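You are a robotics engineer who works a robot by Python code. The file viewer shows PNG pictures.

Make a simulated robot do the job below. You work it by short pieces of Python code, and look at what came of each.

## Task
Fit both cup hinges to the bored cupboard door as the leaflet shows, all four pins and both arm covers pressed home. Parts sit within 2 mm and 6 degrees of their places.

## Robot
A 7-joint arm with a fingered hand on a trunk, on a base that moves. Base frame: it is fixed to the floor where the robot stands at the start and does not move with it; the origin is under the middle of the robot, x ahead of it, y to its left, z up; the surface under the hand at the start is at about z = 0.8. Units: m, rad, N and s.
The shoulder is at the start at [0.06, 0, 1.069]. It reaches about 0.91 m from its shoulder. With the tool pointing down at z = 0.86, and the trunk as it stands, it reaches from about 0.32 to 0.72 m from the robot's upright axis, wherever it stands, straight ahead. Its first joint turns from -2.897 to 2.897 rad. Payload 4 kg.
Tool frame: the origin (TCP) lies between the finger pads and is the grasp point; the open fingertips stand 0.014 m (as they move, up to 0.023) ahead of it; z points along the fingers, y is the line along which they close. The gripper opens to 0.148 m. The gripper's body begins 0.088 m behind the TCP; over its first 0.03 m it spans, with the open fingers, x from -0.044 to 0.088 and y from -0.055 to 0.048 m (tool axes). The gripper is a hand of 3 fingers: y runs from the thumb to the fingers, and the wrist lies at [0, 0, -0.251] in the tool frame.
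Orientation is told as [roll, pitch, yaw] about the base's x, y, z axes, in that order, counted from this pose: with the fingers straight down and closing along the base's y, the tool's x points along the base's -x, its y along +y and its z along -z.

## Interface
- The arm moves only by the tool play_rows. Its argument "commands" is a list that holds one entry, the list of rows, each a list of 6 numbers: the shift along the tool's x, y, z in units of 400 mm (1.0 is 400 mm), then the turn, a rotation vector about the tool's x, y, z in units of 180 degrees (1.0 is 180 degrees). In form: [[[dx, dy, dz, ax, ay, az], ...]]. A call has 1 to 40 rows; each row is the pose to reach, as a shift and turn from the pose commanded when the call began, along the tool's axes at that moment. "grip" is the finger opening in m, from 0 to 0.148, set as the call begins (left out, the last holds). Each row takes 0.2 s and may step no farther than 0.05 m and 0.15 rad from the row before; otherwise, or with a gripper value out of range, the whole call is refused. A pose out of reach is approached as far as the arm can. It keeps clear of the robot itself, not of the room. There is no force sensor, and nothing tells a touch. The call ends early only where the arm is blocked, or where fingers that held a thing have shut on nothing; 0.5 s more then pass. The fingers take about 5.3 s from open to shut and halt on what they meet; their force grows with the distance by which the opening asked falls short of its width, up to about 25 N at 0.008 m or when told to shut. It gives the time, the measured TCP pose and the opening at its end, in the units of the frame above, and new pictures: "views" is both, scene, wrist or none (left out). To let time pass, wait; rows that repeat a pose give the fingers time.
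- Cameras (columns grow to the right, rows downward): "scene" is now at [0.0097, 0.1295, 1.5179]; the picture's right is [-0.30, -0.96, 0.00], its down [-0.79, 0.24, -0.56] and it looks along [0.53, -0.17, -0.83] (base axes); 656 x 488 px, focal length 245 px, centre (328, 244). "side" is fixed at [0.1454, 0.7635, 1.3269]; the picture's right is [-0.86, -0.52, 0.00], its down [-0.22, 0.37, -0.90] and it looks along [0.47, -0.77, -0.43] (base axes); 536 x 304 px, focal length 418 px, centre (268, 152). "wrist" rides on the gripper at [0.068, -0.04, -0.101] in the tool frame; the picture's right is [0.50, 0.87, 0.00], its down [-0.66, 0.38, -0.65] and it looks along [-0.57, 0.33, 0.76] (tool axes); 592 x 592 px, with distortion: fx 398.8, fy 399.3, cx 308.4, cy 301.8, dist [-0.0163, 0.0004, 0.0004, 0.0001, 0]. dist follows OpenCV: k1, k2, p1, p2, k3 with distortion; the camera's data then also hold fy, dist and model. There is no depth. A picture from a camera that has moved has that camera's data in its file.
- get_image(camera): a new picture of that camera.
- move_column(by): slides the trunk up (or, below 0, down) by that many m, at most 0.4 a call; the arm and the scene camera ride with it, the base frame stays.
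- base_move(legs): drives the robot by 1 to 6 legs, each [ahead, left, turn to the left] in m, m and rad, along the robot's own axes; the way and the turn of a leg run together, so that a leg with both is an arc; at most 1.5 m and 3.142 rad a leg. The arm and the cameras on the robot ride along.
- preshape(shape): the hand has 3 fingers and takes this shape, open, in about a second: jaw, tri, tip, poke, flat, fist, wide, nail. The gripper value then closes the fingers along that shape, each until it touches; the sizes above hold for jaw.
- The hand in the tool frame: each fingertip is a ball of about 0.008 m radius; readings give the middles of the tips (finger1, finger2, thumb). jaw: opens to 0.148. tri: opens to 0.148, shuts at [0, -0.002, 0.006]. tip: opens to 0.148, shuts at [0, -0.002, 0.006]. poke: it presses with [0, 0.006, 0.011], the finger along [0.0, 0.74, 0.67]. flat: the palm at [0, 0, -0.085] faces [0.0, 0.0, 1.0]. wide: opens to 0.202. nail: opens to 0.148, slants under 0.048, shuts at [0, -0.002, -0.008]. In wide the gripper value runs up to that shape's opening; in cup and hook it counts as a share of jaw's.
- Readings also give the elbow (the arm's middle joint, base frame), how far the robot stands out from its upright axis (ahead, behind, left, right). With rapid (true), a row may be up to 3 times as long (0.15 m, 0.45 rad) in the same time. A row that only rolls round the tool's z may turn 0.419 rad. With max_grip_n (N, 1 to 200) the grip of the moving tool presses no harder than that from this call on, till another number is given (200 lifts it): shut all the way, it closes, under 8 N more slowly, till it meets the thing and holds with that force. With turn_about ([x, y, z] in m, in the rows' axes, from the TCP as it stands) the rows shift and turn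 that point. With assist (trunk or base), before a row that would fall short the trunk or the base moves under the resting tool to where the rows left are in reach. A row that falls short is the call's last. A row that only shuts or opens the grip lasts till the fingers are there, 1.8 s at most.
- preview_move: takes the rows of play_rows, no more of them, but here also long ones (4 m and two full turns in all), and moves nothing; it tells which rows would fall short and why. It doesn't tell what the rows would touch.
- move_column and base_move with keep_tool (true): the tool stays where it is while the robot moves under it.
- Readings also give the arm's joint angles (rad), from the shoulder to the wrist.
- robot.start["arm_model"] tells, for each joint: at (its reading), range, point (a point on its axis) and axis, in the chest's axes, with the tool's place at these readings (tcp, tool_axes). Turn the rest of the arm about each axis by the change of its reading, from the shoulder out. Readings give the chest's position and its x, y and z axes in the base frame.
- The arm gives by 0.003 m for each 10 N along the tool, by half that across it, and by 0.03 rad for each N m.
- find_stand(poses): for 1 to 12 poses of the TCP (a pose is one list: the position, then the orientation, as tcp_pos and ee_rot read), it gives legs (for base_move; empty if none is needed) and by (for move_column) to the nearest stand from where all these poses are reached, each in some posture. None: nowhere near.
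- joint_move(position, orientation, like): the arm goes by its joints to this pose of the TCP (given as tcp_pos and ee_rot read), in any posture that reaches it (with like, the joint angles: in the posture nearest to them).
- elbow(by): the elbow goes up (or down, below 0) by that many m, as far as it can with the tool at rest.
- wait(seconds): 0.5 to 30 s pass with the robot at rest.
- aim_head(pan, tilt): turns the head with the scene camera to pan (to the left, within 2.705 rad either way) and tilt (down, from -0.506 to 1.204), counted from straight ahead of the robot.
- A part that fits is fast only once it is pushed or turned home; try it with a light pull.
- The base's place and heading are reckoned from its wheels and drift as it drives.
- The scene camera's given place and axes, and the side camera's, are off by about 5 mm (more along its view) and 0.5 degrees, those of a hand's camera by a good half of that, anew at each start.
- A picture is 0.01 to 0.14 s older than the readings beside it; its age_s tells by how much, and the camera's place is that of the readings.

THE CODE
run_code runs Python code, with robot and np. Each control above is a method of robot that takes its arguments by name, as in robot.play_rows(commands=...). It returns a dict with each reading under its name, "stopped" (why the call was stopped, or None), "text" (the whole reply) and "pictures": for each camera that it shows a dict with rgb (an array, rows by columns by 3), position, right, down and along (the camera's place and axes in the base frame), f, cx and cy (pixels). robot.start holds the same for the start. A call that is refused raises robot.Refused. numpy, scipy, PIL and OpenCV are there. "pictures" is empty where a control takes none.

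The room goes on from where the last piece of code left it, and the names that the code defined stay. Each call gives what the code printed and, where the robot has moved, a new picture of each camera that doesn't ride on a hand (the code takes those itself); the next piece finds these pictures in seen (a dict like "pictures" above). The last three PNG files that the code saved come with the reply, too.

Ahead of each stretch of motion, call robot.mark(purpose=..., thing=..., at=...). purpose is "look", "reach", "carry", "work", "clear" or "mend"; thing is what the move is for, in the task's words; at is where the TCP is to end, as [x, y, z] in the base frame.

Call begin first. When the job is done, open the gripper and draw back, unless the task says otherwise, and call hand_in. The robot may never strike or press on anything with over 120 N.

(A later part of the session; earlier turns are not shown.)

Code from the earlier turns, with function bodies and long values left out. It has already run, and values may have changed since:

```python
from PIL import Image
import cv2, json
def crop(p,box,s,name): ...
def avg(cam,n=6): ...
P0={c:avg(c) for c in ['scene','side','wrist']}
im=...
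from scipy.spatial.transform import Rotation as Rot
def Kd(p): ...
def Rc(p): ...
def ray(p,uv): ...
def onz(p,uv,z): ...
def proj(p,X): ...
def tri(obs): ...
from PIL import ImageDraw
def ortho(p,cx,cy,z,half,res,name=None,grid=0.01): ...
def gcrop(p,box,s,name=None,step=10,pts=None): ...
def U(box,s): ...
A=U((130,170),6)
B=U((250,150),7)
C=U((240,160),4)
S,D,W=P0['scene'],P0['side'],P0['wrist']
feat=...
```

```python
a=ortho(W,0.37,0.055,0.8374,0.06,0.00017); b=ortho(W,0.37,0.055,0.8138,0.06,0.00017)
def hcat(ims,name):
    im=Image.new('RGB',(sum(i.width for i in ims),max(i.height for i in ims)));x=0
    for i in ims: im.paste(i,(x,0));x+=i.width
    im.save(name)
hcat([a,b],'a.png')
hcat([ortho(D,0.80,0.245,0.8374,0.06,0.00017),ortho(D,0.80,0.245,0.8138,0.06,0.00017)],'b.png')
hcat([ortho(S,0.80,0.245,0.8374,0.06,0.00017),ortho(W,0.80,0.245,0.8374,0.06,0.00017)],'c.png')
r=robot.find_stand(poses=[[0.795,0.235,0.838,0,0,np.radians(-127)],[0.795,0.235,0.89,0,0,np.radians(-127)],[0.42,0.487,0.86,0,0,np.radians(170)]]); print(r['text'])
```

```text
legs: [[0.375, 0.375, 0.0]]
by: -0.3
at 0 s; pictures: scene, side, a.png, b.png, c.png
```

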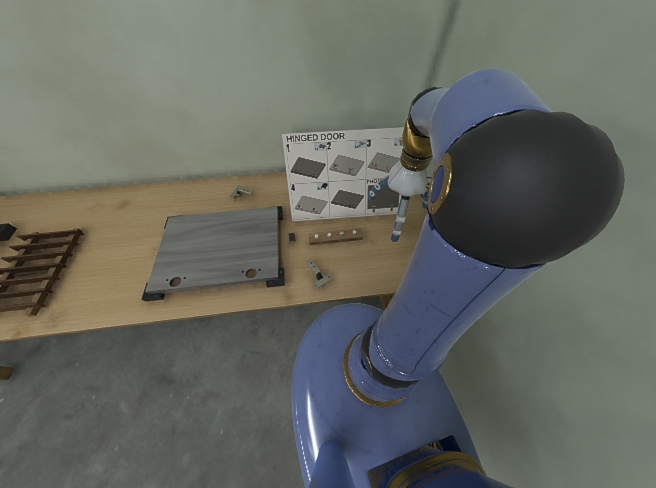

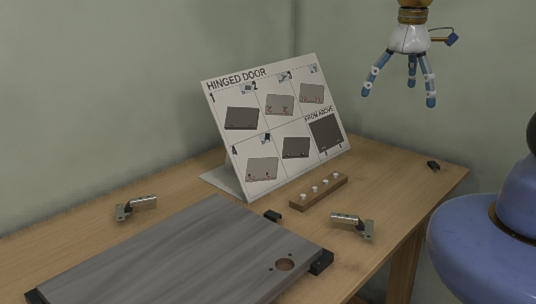

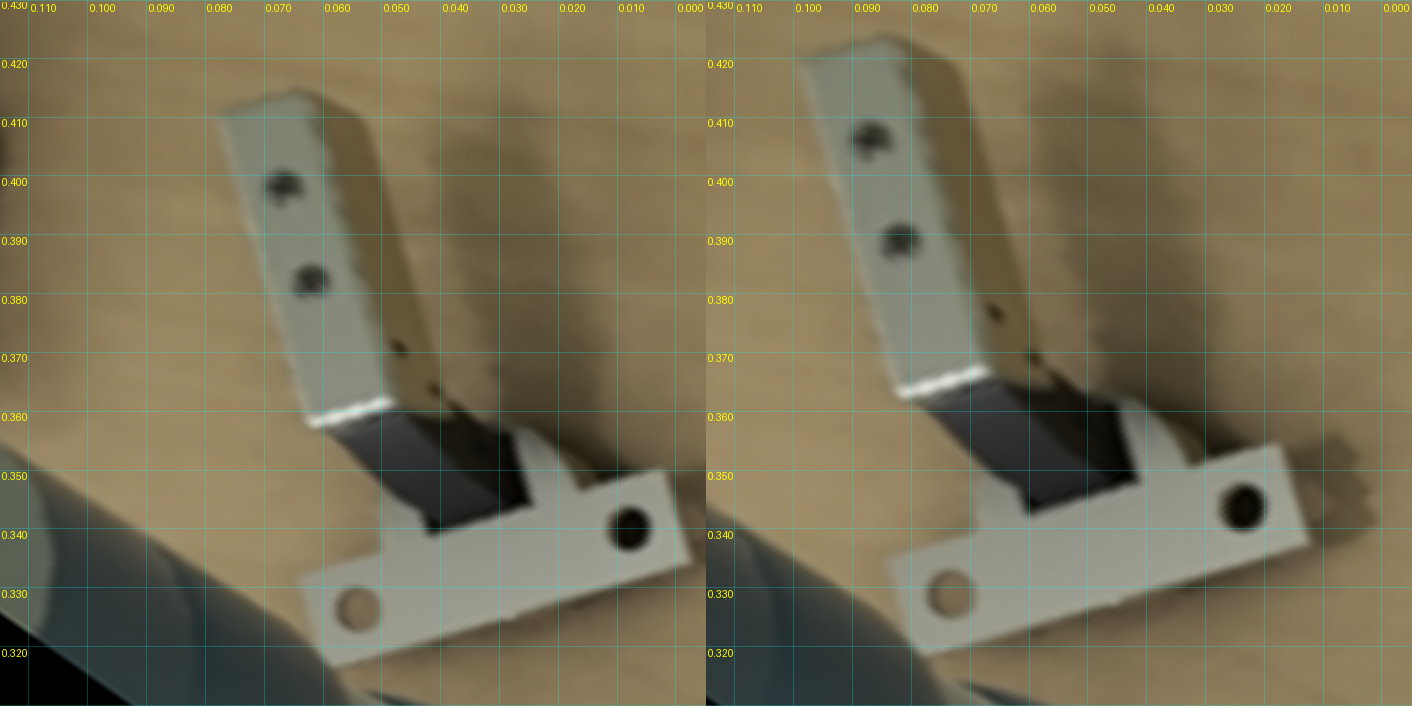

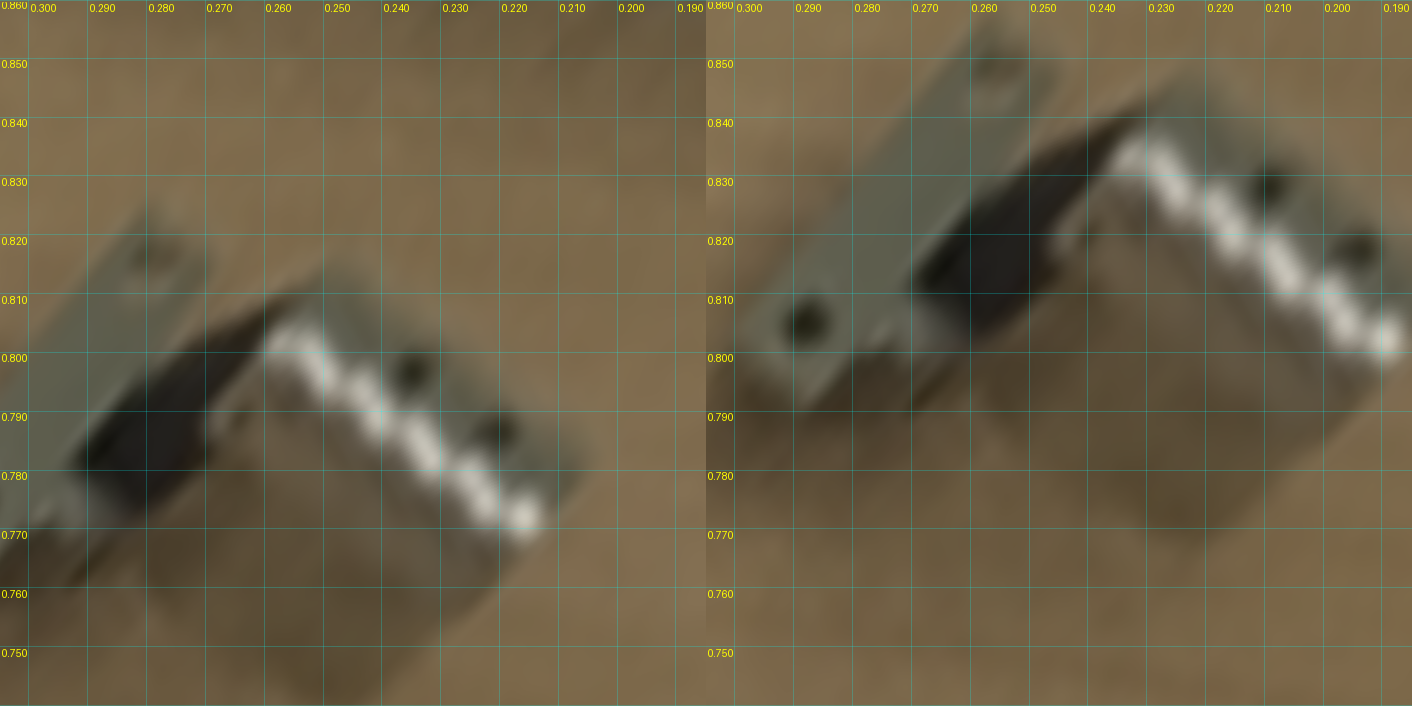

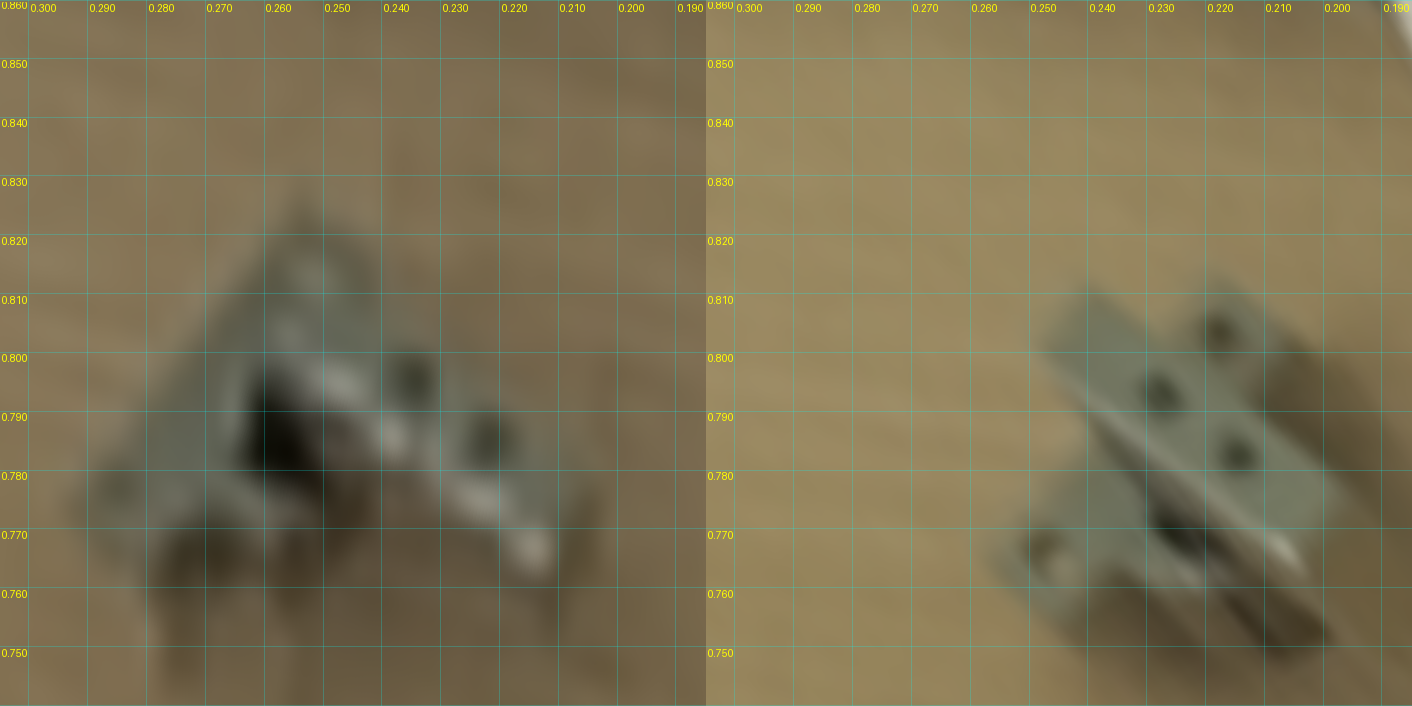

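```python
R0=np.diag([-1.,1,-1])
def Ryaw(y,pitch=0,roll=0): return Rot.from_euler('xyz',[roll,pitch,y],degrees=True).as_matrix()@R0
class St: pass
st=St(); st.p=np.array([0.3618,-0.1611,1.0480]); st.R=R0.copy(); st.yaw=0.; st.last=robot.start
LOG=[];PICS=[]
def rows_for(poses):
    rows=[]
    for p,R in poses:
        d=st.R.T@(np.array(p)-st.p)/0.4
        rv=Rot.from_matrix(st.R.T@R).as_rotvec()/np.pi
        rows.append([float(v) for v in (*d,*rv)])
    return rows
def show(r):
    print('t',r['t'],'stopped',r['stopped'],'\n cmd',st.p,round(st.yaw,2),'tcp',r['tcp_pos'],'d(mm)',((np.array(r['tcp_pos'])-st.p)*1000).round(1),'rot',np.degrees(r['ee_rot']).round(2),'open',r['opening'],'\n tips',r['fingertips'],'\n q',r['joint angles'],'elbow',r['elbow'],'chest',r['chest position'])
def play(poses,yaw,**kw):
    r=robot.play_rows(commands=[rows_for(poses)],**kw)
    st.p=np.array(poses[-1][0],float); st.R=poses[-1][1]; st.yaw=yaw; st.last=r
    LOG.append((st.p.copy(),st.R.copy(),r)); show(r)
    if r['stopped']: print(r['text'])
    return r
def plan(pts,yaw=None,vmax=0.04,wmax=0.14,nmin=2,rad=0.03,yawspan=(0,1)):
    # rounded polyline from the present pose through pts, eased at both ends
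    yaw=st.yaw if yaw is None else yaw
    Q=[st.p]+[np.array(q,float) for q in pts]; path=[Q[0]]
    for i in range(1,len(Q)-1):
        a,b,c=Q[i-1],Q[i],Q[i+1]; la=np.linalg.norm(b-a);lc=np.linalg.norm(c-b)
        s=b+(a-b)*min(rad/max(la,1e-9),.5); e=b+(c-b)*min(rad/max(lc,1e-9),.5)
        for t in np.linspace(0,1,15): path.append((1-t)**2*s+2*t*(1-t)*b+t*t*e)
    path.append(Q[-1]); path=np.array(path)
    L=np.r_[0,np.cumsum(np.linalg.norm(np.diff(path,axis=0),axis=1))]+np.arange(len(path))*1e-12
    for n in range(nmin,60):
        k=np.arange(n)+.5; v=np.minimum(1,np.minimum(k,n-k)/2.5); s=np.cumsum(v)/v.sum()
        sy=np.clip((s-yawspan[0])/(yawspan[1]-yawspan[0]),0,1)
        if np.diff(np.r_[0,s]).max()*L[-1]<=vmax and np.diff(np.r_[0,sy]).max()*abs(np.radians(yaw-st.yaw))<=wmax: break
    return [(np.array([np.interp(si*L[-1],L,path[:,j]) for j in range(3)]),Ryaw(st.yaw+(yaw-st.yaw)*yi)) for si,yi in zip(s,sy)],yaw
def go(pts,yaw=None,vmax=0.04,wmax=0.14,nmin=2,rad=0.03,yawspan=(0,1),hold=0,**kw):
    poses,yaw=plan(pts,yaw,vmax,wmax,nmin,rad,yawspan)
    return play(poses+[poses[-1]]*hold,yaw,**kw)
def prev(pts,yaw=None,**k):
    poses,yaw=plan(pts,yaw,**k); r=robot.preview_move(commands=[rows_for(poses)]); print(len(poses),r['text']); return r
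def grip(g,n=1,**kw): return play([(st.p,st.R)]*n,st.yaw,grip=g,**kw)
def snap(tag='',n=4):
    p=avg('wrist',n); p['cp']=st.p.copy(); p['cR']=st.R.copy(); p['r']=st.last; p['tag']=tag; p['yaw']=st.yaw; PICS.append(p)
    print('pic',len(PICS)-1,'cam in cmd tool',st.R.T@(p['position']-st.p),'rot',Rot.from_matrix(st.R.T@Rc(p)@RCT.T).as_rotvec())
    return p
RCT=R0.T@Rc(W)
W['cp']=st.p.copy();W['cR']=R0.copy();W['r']=robot.start;W['tag']='start';W['yaw']=0;PICS.append(W)
def e(y): return np.array([np.cos(np.radians(y)),np.sin(np.radians(y)),0])
yaw1=15.8
g1=np.array([0.386,0.063,0.8374])-0.002*e(yaw1)+0.005*e(yaw1+90)
robot.mark(purpose='reach',thing='first cup hinge',at=g1.tolist())
r=go([g1+[0,-0.02,0.09],g1+[0,0,0.045]],yaw1,vmax=0.025,grip=0.055)
p=snap('h1 above'); crop(p,(0,0,592,592),2,'a.png')
```

```text
t 3.3 stopped None 
 cmd [0.3827 0.0673 0.8824] 15.8 tcp [0.3821, 0.0665, 0.8815] d(mm) [-0.6 -0.8 -0.9] rot [-0.11  0.17 15.58] open 0.0543 
 tips [[0.0312, 0.0178, 0.0057], [-0.0309, 0.0187, 0.0057], [0.0004, -0.035, 0.0062]] 
 q [-0.37, 0.267, -0.178, 2.302, 0.082, 0.583, -1.714] elbow [0.1761, 0.0407, 1.3831] chest [0.0, 0.0006, 1.0676]
pic 1 cam in cmd tool [ 0.0711 -0.039  -0.0995] rot [0.0012 0.0036 0.0031]
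at 3 s; pictures: scene, side, a.png
```

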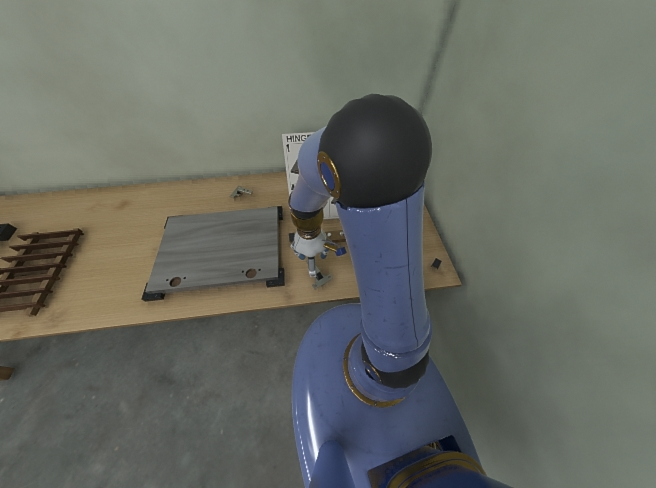

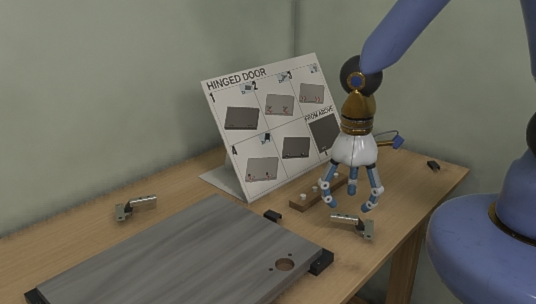

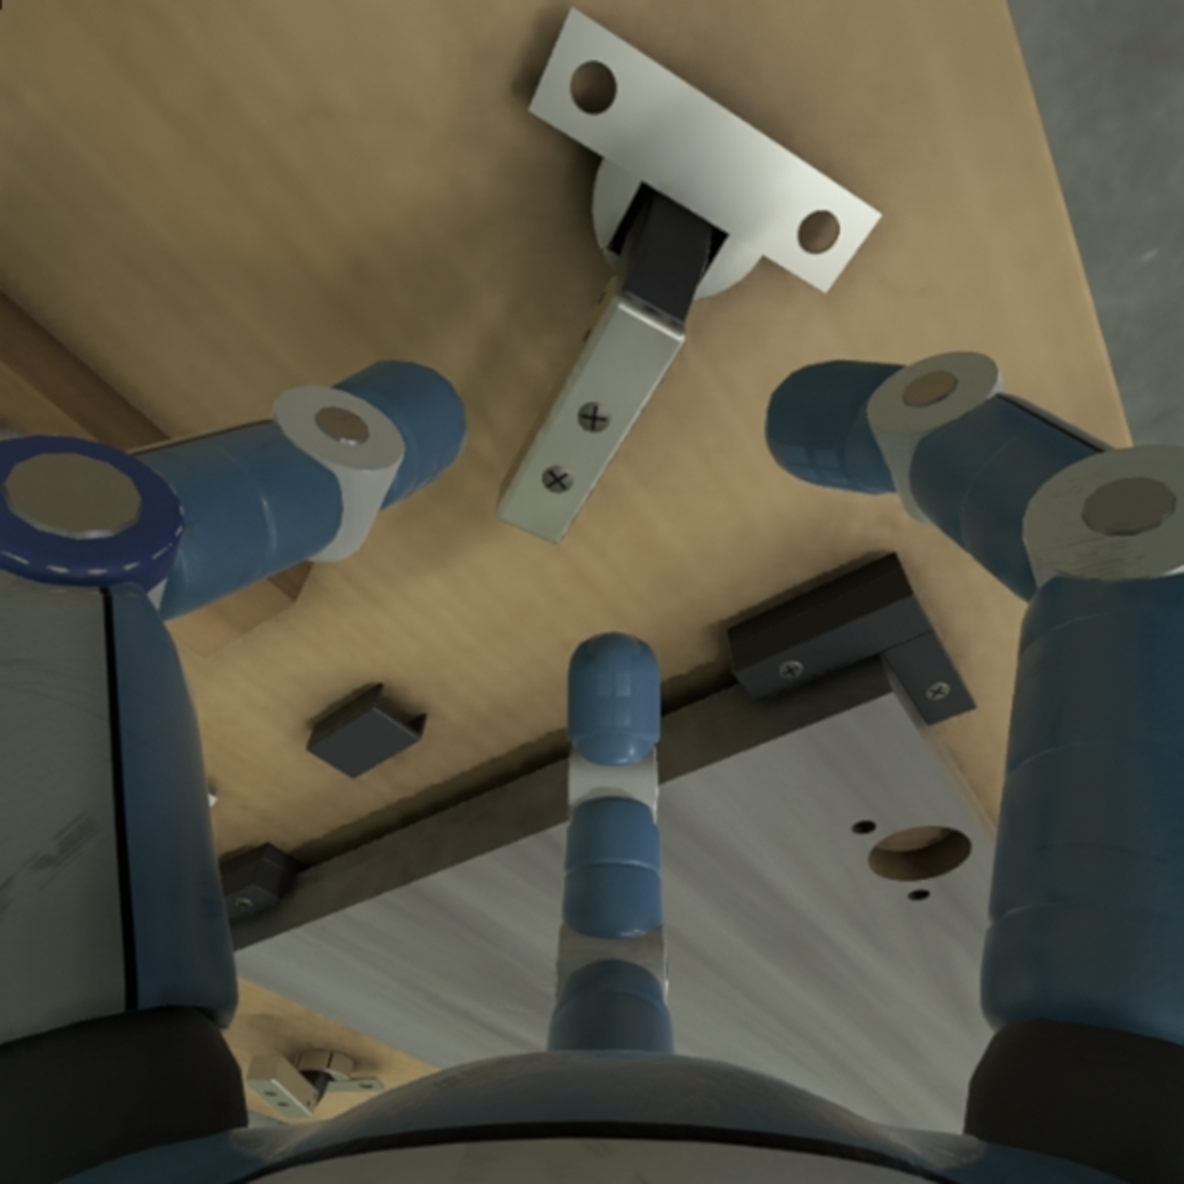

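```python
from scipy.optimize import least_squares
from scipy.ndimage import map_coordinates, gaussian_filter
W1=PICS[1]
E=U((0,0),2)
f2={'hA':(C(1226,167),E(818,231)),'hB':(C(1024,117),E(593,87)),'s1':(C(1052,374),E(593,416)),'s2':(C(1014,430),E(557,479)),
'c1':(C(1009,69),E(572,7)),'c2':(C(970,145),E(528,109)),'c3':(C(1240,210),E(825,293)),'jig':(C(1231,557),E(791,669)),'cov1':(C(711,779),E(354,777)),'cov2':(C(793,716),E(423,734)),'covf':(C(740,666),E(381,684)),'blk':(C(700,590),E(297,601)),'jigb':(C(1140,532),E(727,631))}
for k,(a,b) in f2.items(): print(k,*tri([(W,a),(W1,b)]))
for k,(a,b,c) in {'dh1':(A(778,599),B(279,733),E(863,827)),'dh2':(A(677,610),B(146,836),E(919,895)),'bore':(A(727,620),B(244,802),E(919,853)),'corner':(A(889,642),B(508,686),E(893,692))}.items():
    print(k,*tri([(S,a),(D,b),(W1,c)]))
def sphere_outline(p,c,r,n=40):
    o=np.array(p['position']); v=c-o; d=np.linalg.norm(v); v/=d
    a=np.cross(v,Rc(p)[:,1]);a/=np.linalg.norm(a);b=np.cross(v,a)
    t=np.linspace(0,2*np.pi,n,endpoint=False)
    cc=c-v*r*r/d; rr=r*np.sqrt(1-r*r/d/d)
    return cc+rr*(np.outer(np.cos(t),a)+np.outer(np.sin(t),b))
def toolcam(p,pos,R):
    q=dict(p); q['position']=np.array(pos); q['right'],q['down'],q['along']=R.T; return q
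def tips_nom(op): 
    r=0.008+op/2; return np.array([[r*.866,r/2,.006],[-r*.866,r/2,.006],[0,-r,.006]])
q=toolcam(W1,[0.068,-0.04,-0.101],RCT)
pts=np.vstack([proj(q,sphere_outline(q,c,0.008)) for c in tips_nom(0.055)])
gcrop(W1,(150,150,470,400),4,'a.png',20,pts)
q=toolcam(W,[0.068,-0.04,-0.101],RCT)
pts=np.vstack([proj(q,sphere_outline(q,c,0.008)) for c in tips_nom(0.148)])
gcrop(W,(0,70,592,450),2.5,'b.png',20,pts)
hcat([ortho(W1,0.37,0.055,0.8374,0.06,0.00017),ortho(W1,0.37,0.055,0.8138,0.06,0.00017)],'c.png')
```

```text
hA [0.3287 0.0706 0.8169] [0.18, 0.18]
hB [0.3435 0.0232 0.8145] [0.05, 0.05]
s1 [0.3807 0.06   0.8398] [0.9, 0.9]
s2 [0.397  0.0655 0.8383] [0.96, 0.96]
c1 [0.3376 0.0125 0.8132] [0.19, 0.19]
c2 [0.3543 0.0173 0.8151] [0.12, 0.12]
c3 [0.3343 0.0806 0.8189] [0.44, 0.44]
jig [0.4023 0.1591 0.8246] [1.07, 1.07]
cov1 [0.5529 0.1102 0.8087] [1.22, 1.22]
cov2 [0.5191 0.1147 0.8066] [1.54, 1.54]
covf [0.5162 0.0935 0.7989] [0.95, 0.95]
blk [0.4887 0.0508 0.8149] [0.95, 0.95]
jigb [0.415 0.149 0.807] [1.04, 1.04]
dh1 [0.4241 0.2277 0.8323] [1.49, 1.04, 0.85]
dh2 [0.4335 0.2791 0.8321] [1.66, 1.21, 0.92]
bore [0.4194 0.255  0.8318] [1.2, 0.86, 0.77]
corner [0.3822 0.1776 0.8318] [0.97, 0.12, 0.88]
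at 3 s; pictures: a.png, b.png, c.png
```

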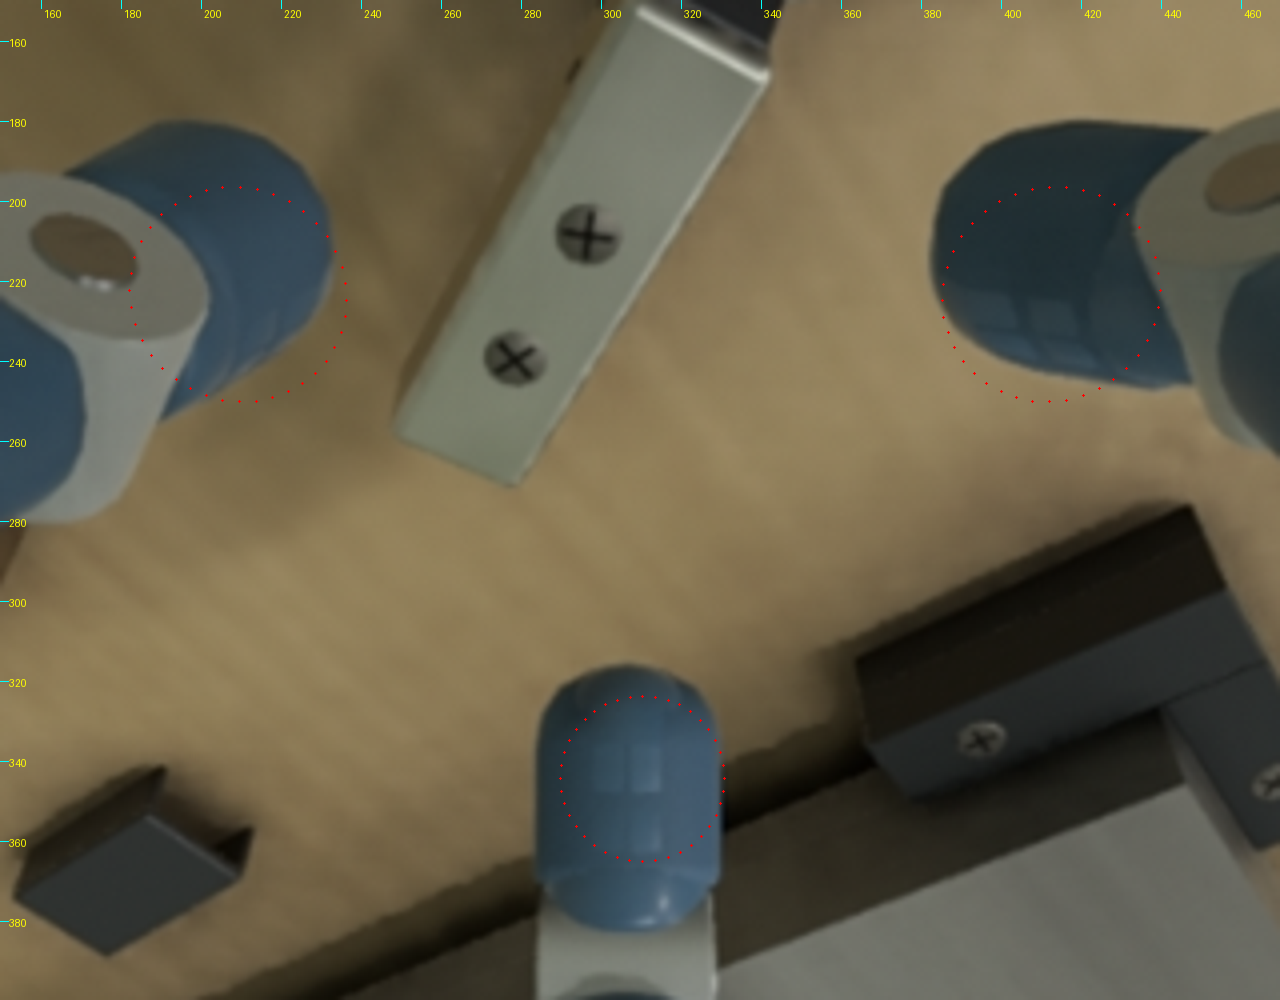

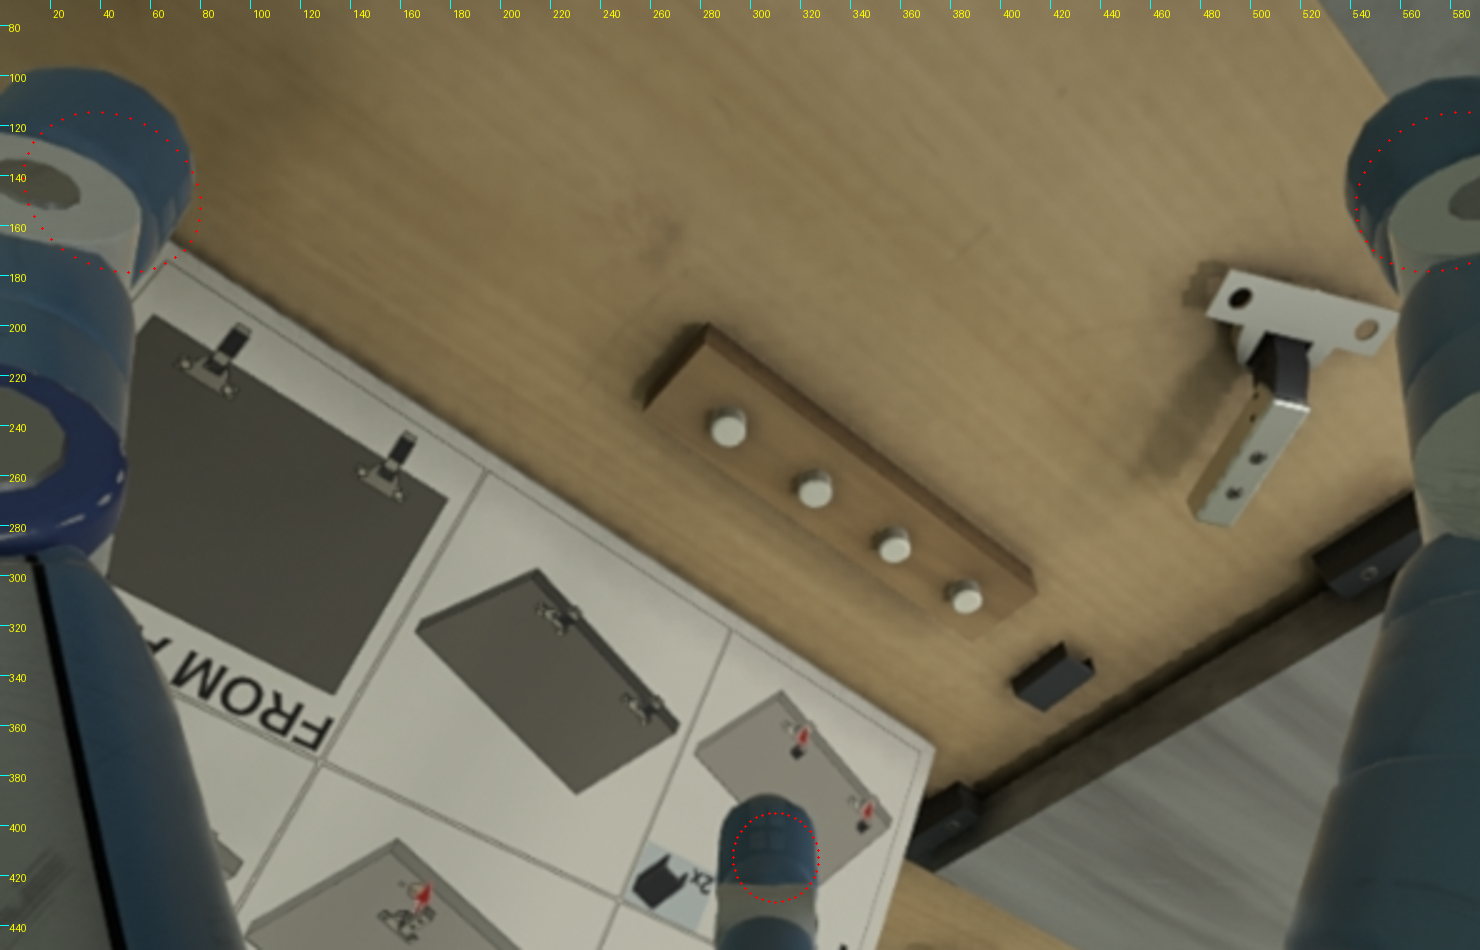

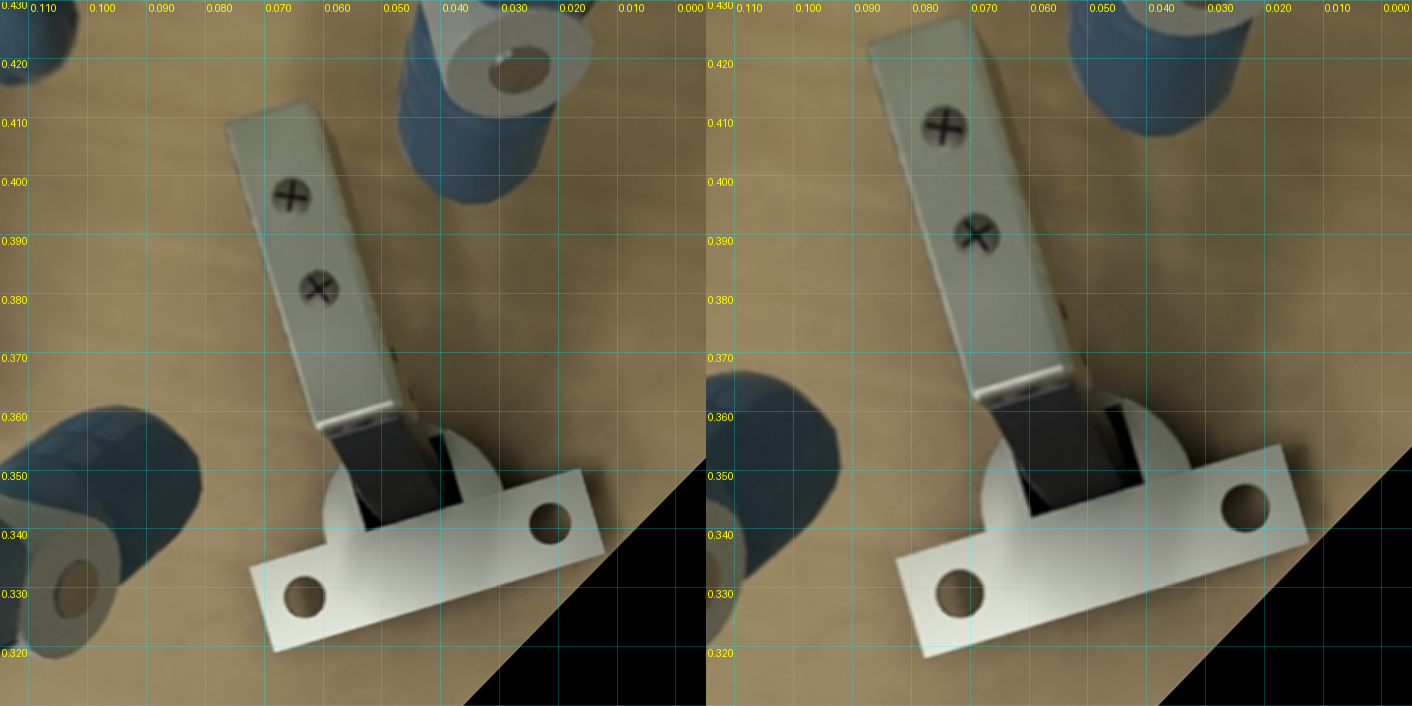

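```python
yaw1=16.5
g1=np.array([0.386,0.063,0.8365])-0.002*e(yaw1)+0.005*e(yaw1+90)
r=go([g1],yaw1,vmax=0.012,grip=0.045)
r=grip(0.017)
p=snap('h1 gripped'); crop(p,(0,0,592,592),2,'a.png')
```

```text
t 5.2 stopped None 
 cmd [0.3827 0.0672 0.8365] 16.5 tcp [0.3821, 0.0664, 0.8381] d(mm) [-0.6 -0.8  1.6] rot [-0.11 -0.11 16.5 ] open 0.0441 
 tips [[0.0257, 0.0153, 0.006], [-0.0256, 0.0152, 0.0064], [0.0002, -0.0301, 0.0061]] 
 q [-0.328, 0.389, -0.134, 2.325, 0.122, 0.433, -1.766] elbow [0.2129, 0.0459, 1.3657] chest [0.0002, 0.0008, 1.0676]
t 6.5 stopped None 
 cmd [0.3827 0.0672 0.8365] 16.5 tcp [0.382, 0.0662, 0.8379] d(mm) [-0.7 -1.   1.4] rot [-0.11 -0.11 16.5 ] open 0.0205 
 tips [[0.0066, 0.0086, 0.002], [-0.0061, 0.011, 0.0002], [-0.0001, -0.0181, 0.0063]] 
 q [-0.328, 0.391, -0.134, 2.325, 0.122, 0.431, -1.766] elbow [0.2129, 0.0459, 1.3657] chest [0.0002, 0.0007, 1.0676]
pic 2 cam in cmd tool [ 0.0699 -0.0385 -0.0998] rot [-0.0004  0.0008  0.0003]
at 6 s; pictures: scene, side, a.png
```

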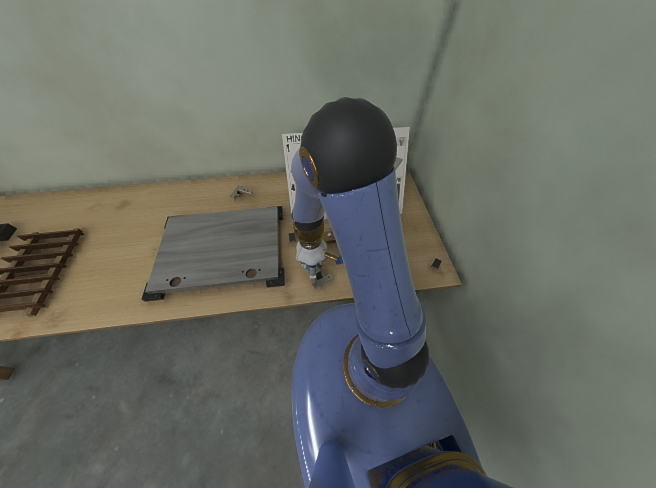

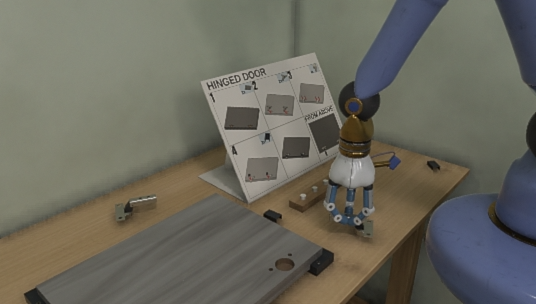

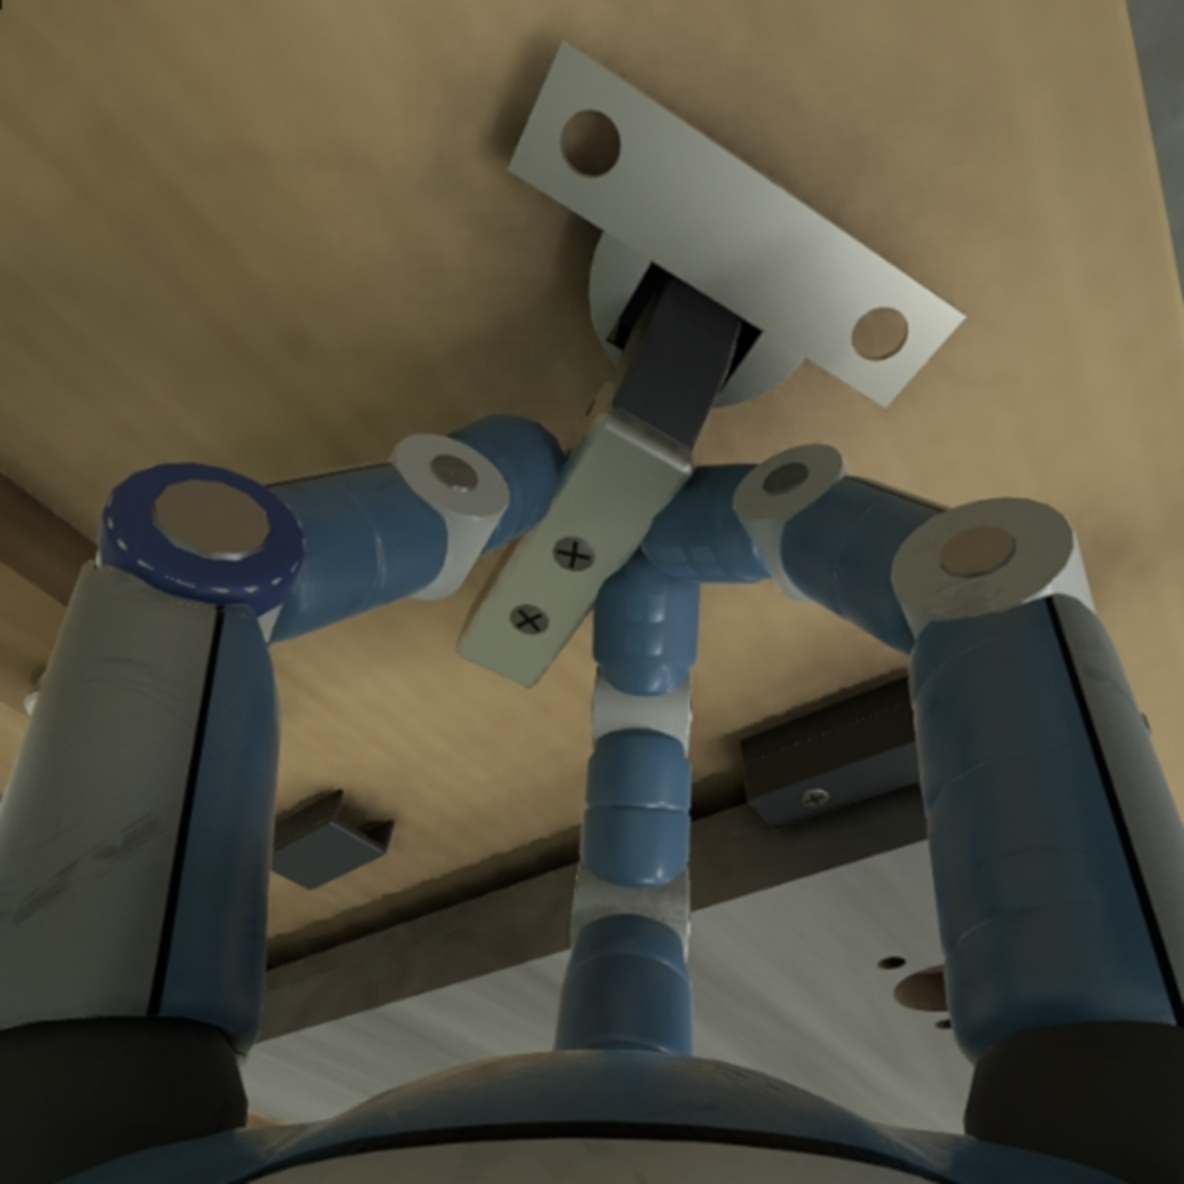

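```python
def seg(a,b,n=12,m=0.08):
    a=np.array(a,float);b=np.array(b,float);t=np.linspace(m,1-m,n)[:,None]
    d=(b-a)/np.linalg.norm(b-a); return a+t*(b-a),np.tile(d,(n,1))
def arc(c,r,n=24,a0=0,a1=360):
    t=np.radians(np.linspace(a0,a1,n,endpoint=(a1-a0)<360))
    return np.array(c,float)+r*np.stack([np.cos(t),np.sin(t),0*t],1),np.stack([-np.sin(t),np.cos(t),0*t],1)
def cat(L): return np.vstack([l[0] for l in L]),np.vstack([l[1] for l in L])
def find_edges(p,X,T,rng,thr=2.0):
    uv=proj(p,X); t=proj(p,X+1e-4*T)-uv; t/=np.linalg.norm(t,axis=1)[:,None]; n=np.stack([t[:,1],-t[:,0]],1)
    if 'sm' not in p: p['sm']=[gaussian_filter(p['rgb'][...,c].astype(float),0.6) for c in range(3)]
    s=np.arange(-rng,rng+1e-6,0.1)
    def samp(off):
        g=uv[:,None,:]+(s[None,:,None]+off)*n[:,None,:]
        return np.stack([map_coordinates(p['sm'][c],[g[...,1],g[...,0]],order=3,mode='nearest') for c in range(3)],-1)
    G=np.linalg.norm(samp(.5)-samp(-.5),axis=-1)/np.sqrt(3)
    k=(G*(1-0.3*(s/rng)**2)).argmax(1); ok=(G[np.arange(len(k)),k]>thr)&(k>0)&(k<len(s)-1)
    h,w=p['rgb'].shape[:2]; ok&=(uv[:,0]>2)&(uv[:,1]>2)&(uv[:,0]<w-3)&(uv[:,1]<h-3)
    return uv+s[k][:,None]*n,n,ok
def efit(p,model,x0,rngs=(4,2.5,1.5),extra=None,thr=2.0,verbose=True):
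    x=np.array(x0,float)
    for rng in rngs:
        X,T=model(x); q,n,ok=find_edges(p,X,T,rng,thr)
        def f(x):
            r=((proj(p,model(x)[0])-q)*n).sum(1)[ok]
            return r if extra is None else np.r_[r,extra(x)]
        sol=least_squares(f,x,loss='soft_l1',f_scale=0.25,x_scale='jac'); x=sol.x
    r=f(x)
    if verbose: print('  fit n',ok.sum(),'/',len(ok),'med|r|',np.median(abs(r[:ok.sum()])).round(3),'extra',r[ok.sum():].round(2))
    return x,q[ok]
def Rz(d): return Rot.from_euler('z',d,degrees=True).as_matrix()
def Rrpy(r,p,y): return Rot.from_euler('xyz',[r,p,y],degrees=True).as_matrix()
def place(m,R,t): return m[0]@R.T+t,m[1]@R.T
def flange(hs=.026,hr=.0042,a0=-.0085,a1=.009,hw=.035):
    return cat([arc([0,hs,0],hr),arc([0,-hs,0],hr),seg([a0,-hw,0],[a0,hw,0],30,.03),seg([a0,hw,0],[a1,hw,0]),seg([a0,-hw,0],[a1,-hw,0]),seg([a1,hw,0],[a1,.019,0]),seg([a1,-hw,0],[a1,-.019,0])])
mod=lambda x: place(flange(.026,*x[4:8]),Rz(x[3]),x[:3])
x,q=efit(W1,mod,[0.3361,0.0476,0.8100,17,.0042,-.0085,.009,.035],(6,3,1.5)); print(x*[1,1,1,1,1000,1000,1000,1000]); xW1=x
gcrop(W1,(240,0,460,290),4,'a.png',20,proj(W1,mod(x)[0]))
mod0=lambda x: place(flange(.026,*xW1[4:8]),Rz(x[3]),x[:3])
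xW,q=efit(W,mod0,[0.3361,0.0485,0.8138,17],(3,1.5,1.5)); print(xW)
def inframe(p,R,t): return toolcam(p,R.T@(p['position']-t),R.T@Rc(p))
hW=inframe(W,Rz(xW[3]),xW[:3]);hW1=inframe(W1,Rz(xW1[3]),xW1[:3])
for k in ['s1','s2']: print(k,*tri([(hW,f2[k][0]),(hW1,f2[k][1])]))
hcat([ortho(hW1,0.035,0,0.0235,0.05,0.00013,grid=.005),ortho(hW1,0.035,0,0.0,0.05,0.00013,grid=.005)],'b.png')
crop(avg('side'),(315,170,395,250),12,'c.png')
```

```text
fit n 126 / 126 med|r| 0.01 extra []
[ 0.3366  0.0485  0.8095 16.7161  4.221  -9.0335  9.101  35.0572]
  fit n 126 / 126 med|r| 0.099 extra []
[ 0.3364  0.0494  0.8125 16.5894]
s1 [ 0.0475 -0.0005  0.0246] [0.27, 0.27]
s2 [ 0.0648 -0.0001  0.0238] [0.14, 0.14]
at 6 s; pictures: a.png, b.png, c.png
```

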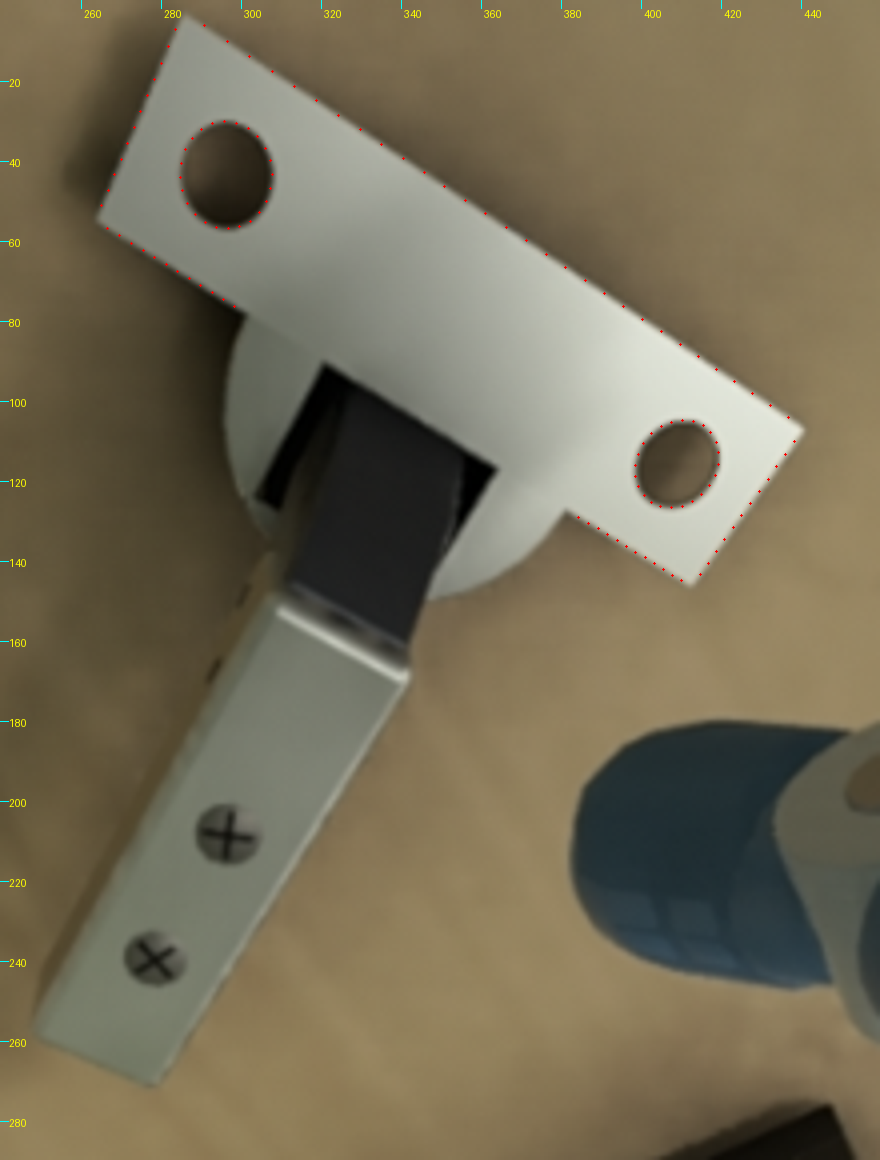

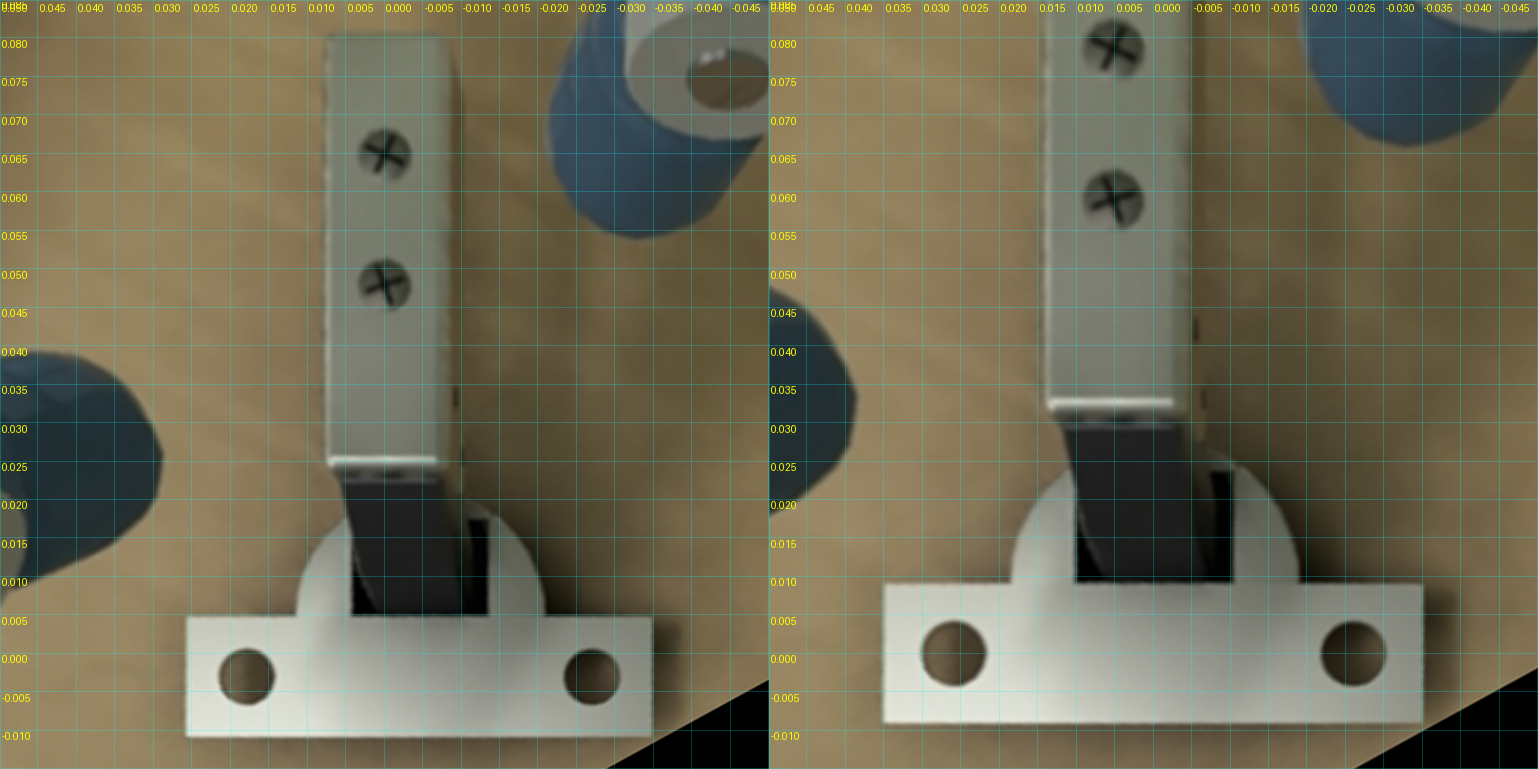

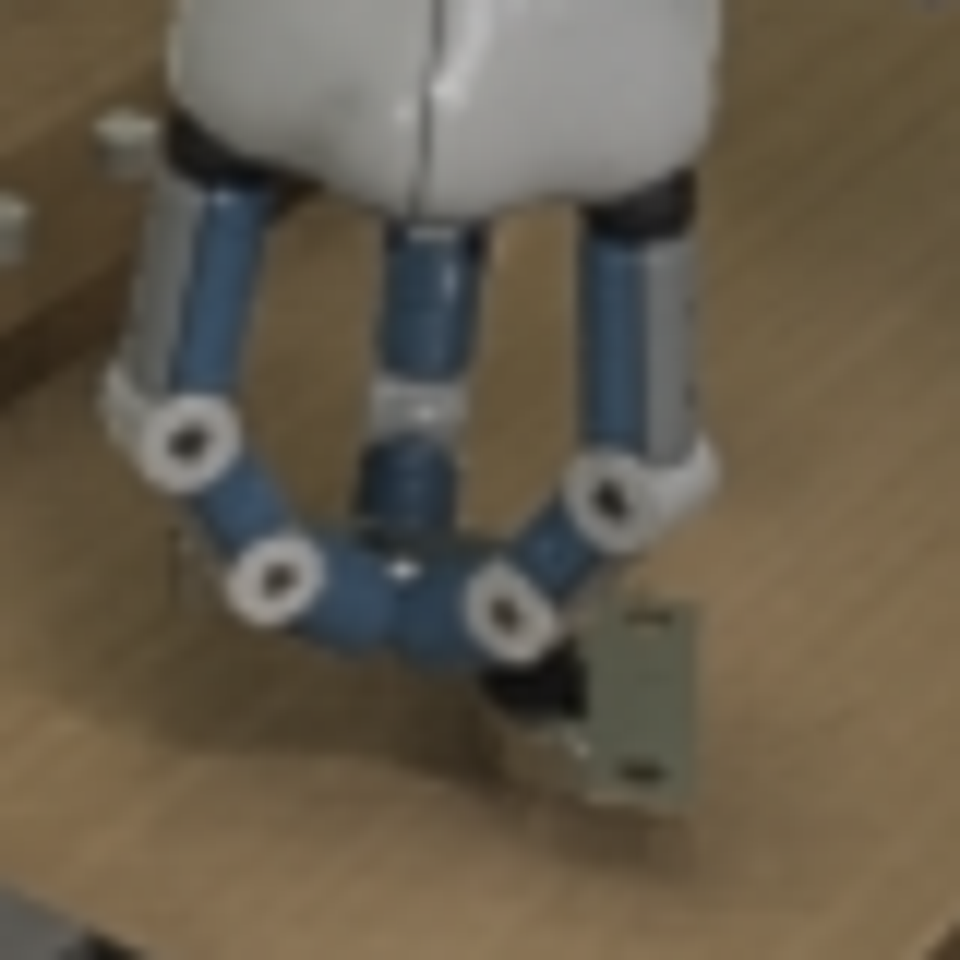

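```python
FL=flange(.026,.00422,-.00905,.00905,.03505)
scr=lambda x: cat([arc([x[0],0,x[2]],x[3],20),arc([x[1],0,x[2]],x[3],20)])
xs,q=efit(hW1,scr,[.0477,.0647,.024,.0034],(2,1.5,1)); print(xs*1000)
HM=cat([FL,scr(xs)])
def hpose(x): return Rz(x[3])@Rrpy(x[4],x[5],0),np.array(x[:3])
def fit_hinge(p,clicks,x0,model=None,rngs=(3,1.5,1.2)):
    # clicks: hole(-b), hole(+b), screw1, screw2
    model=HM if model is None else model
    M=np.array([[0,-.026,0],[0,.026,0],[xs[0],0,xs[2]],[xs[1],0,xs[2]]])
    if clicks is not None:
        f=lambda x:np.r_[(proj(p,M@hpose(x)[0].T+x[:3])-np.array(clicks)).ravel(),x[4]*.05,x[5]*.05]
        x0=least_squares(f,x0,x_scale='jac').x
    x,q=efit(p,lambda x:place(model,*hpose(x)),x0,rngs); return x
print(fit_hinge(W1,None,[*xW1[:4],0,0]))
W2=PICS[2]
x2=fit_hinge(W2,[E(590,143),E(880,333),E(574,553),E(529,619)],[*xW1[:4],0,0]); print(x2)
gcrop(W2,(200,0,500,360),3,'a.png',20,proj(W2,place(HM,*hpose(x2))[0]))
```

```text
fit n 38 / 40 med|r| 0.096 extra []
[47.9456 64.9207 23.3019  3.3698]
  fit n 164 / 166 med|r| 0.02 extra []
[ 0.3366  0.0485  0.8094 16.7285  0.0846 -0.1095]
  fit n 166 / 166 med|r| 0.1 extra []
[ 0.3384  0.0501  0.8116 17.1286  5.5696  1.7216]
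at 6 s; pictures: a.png
```

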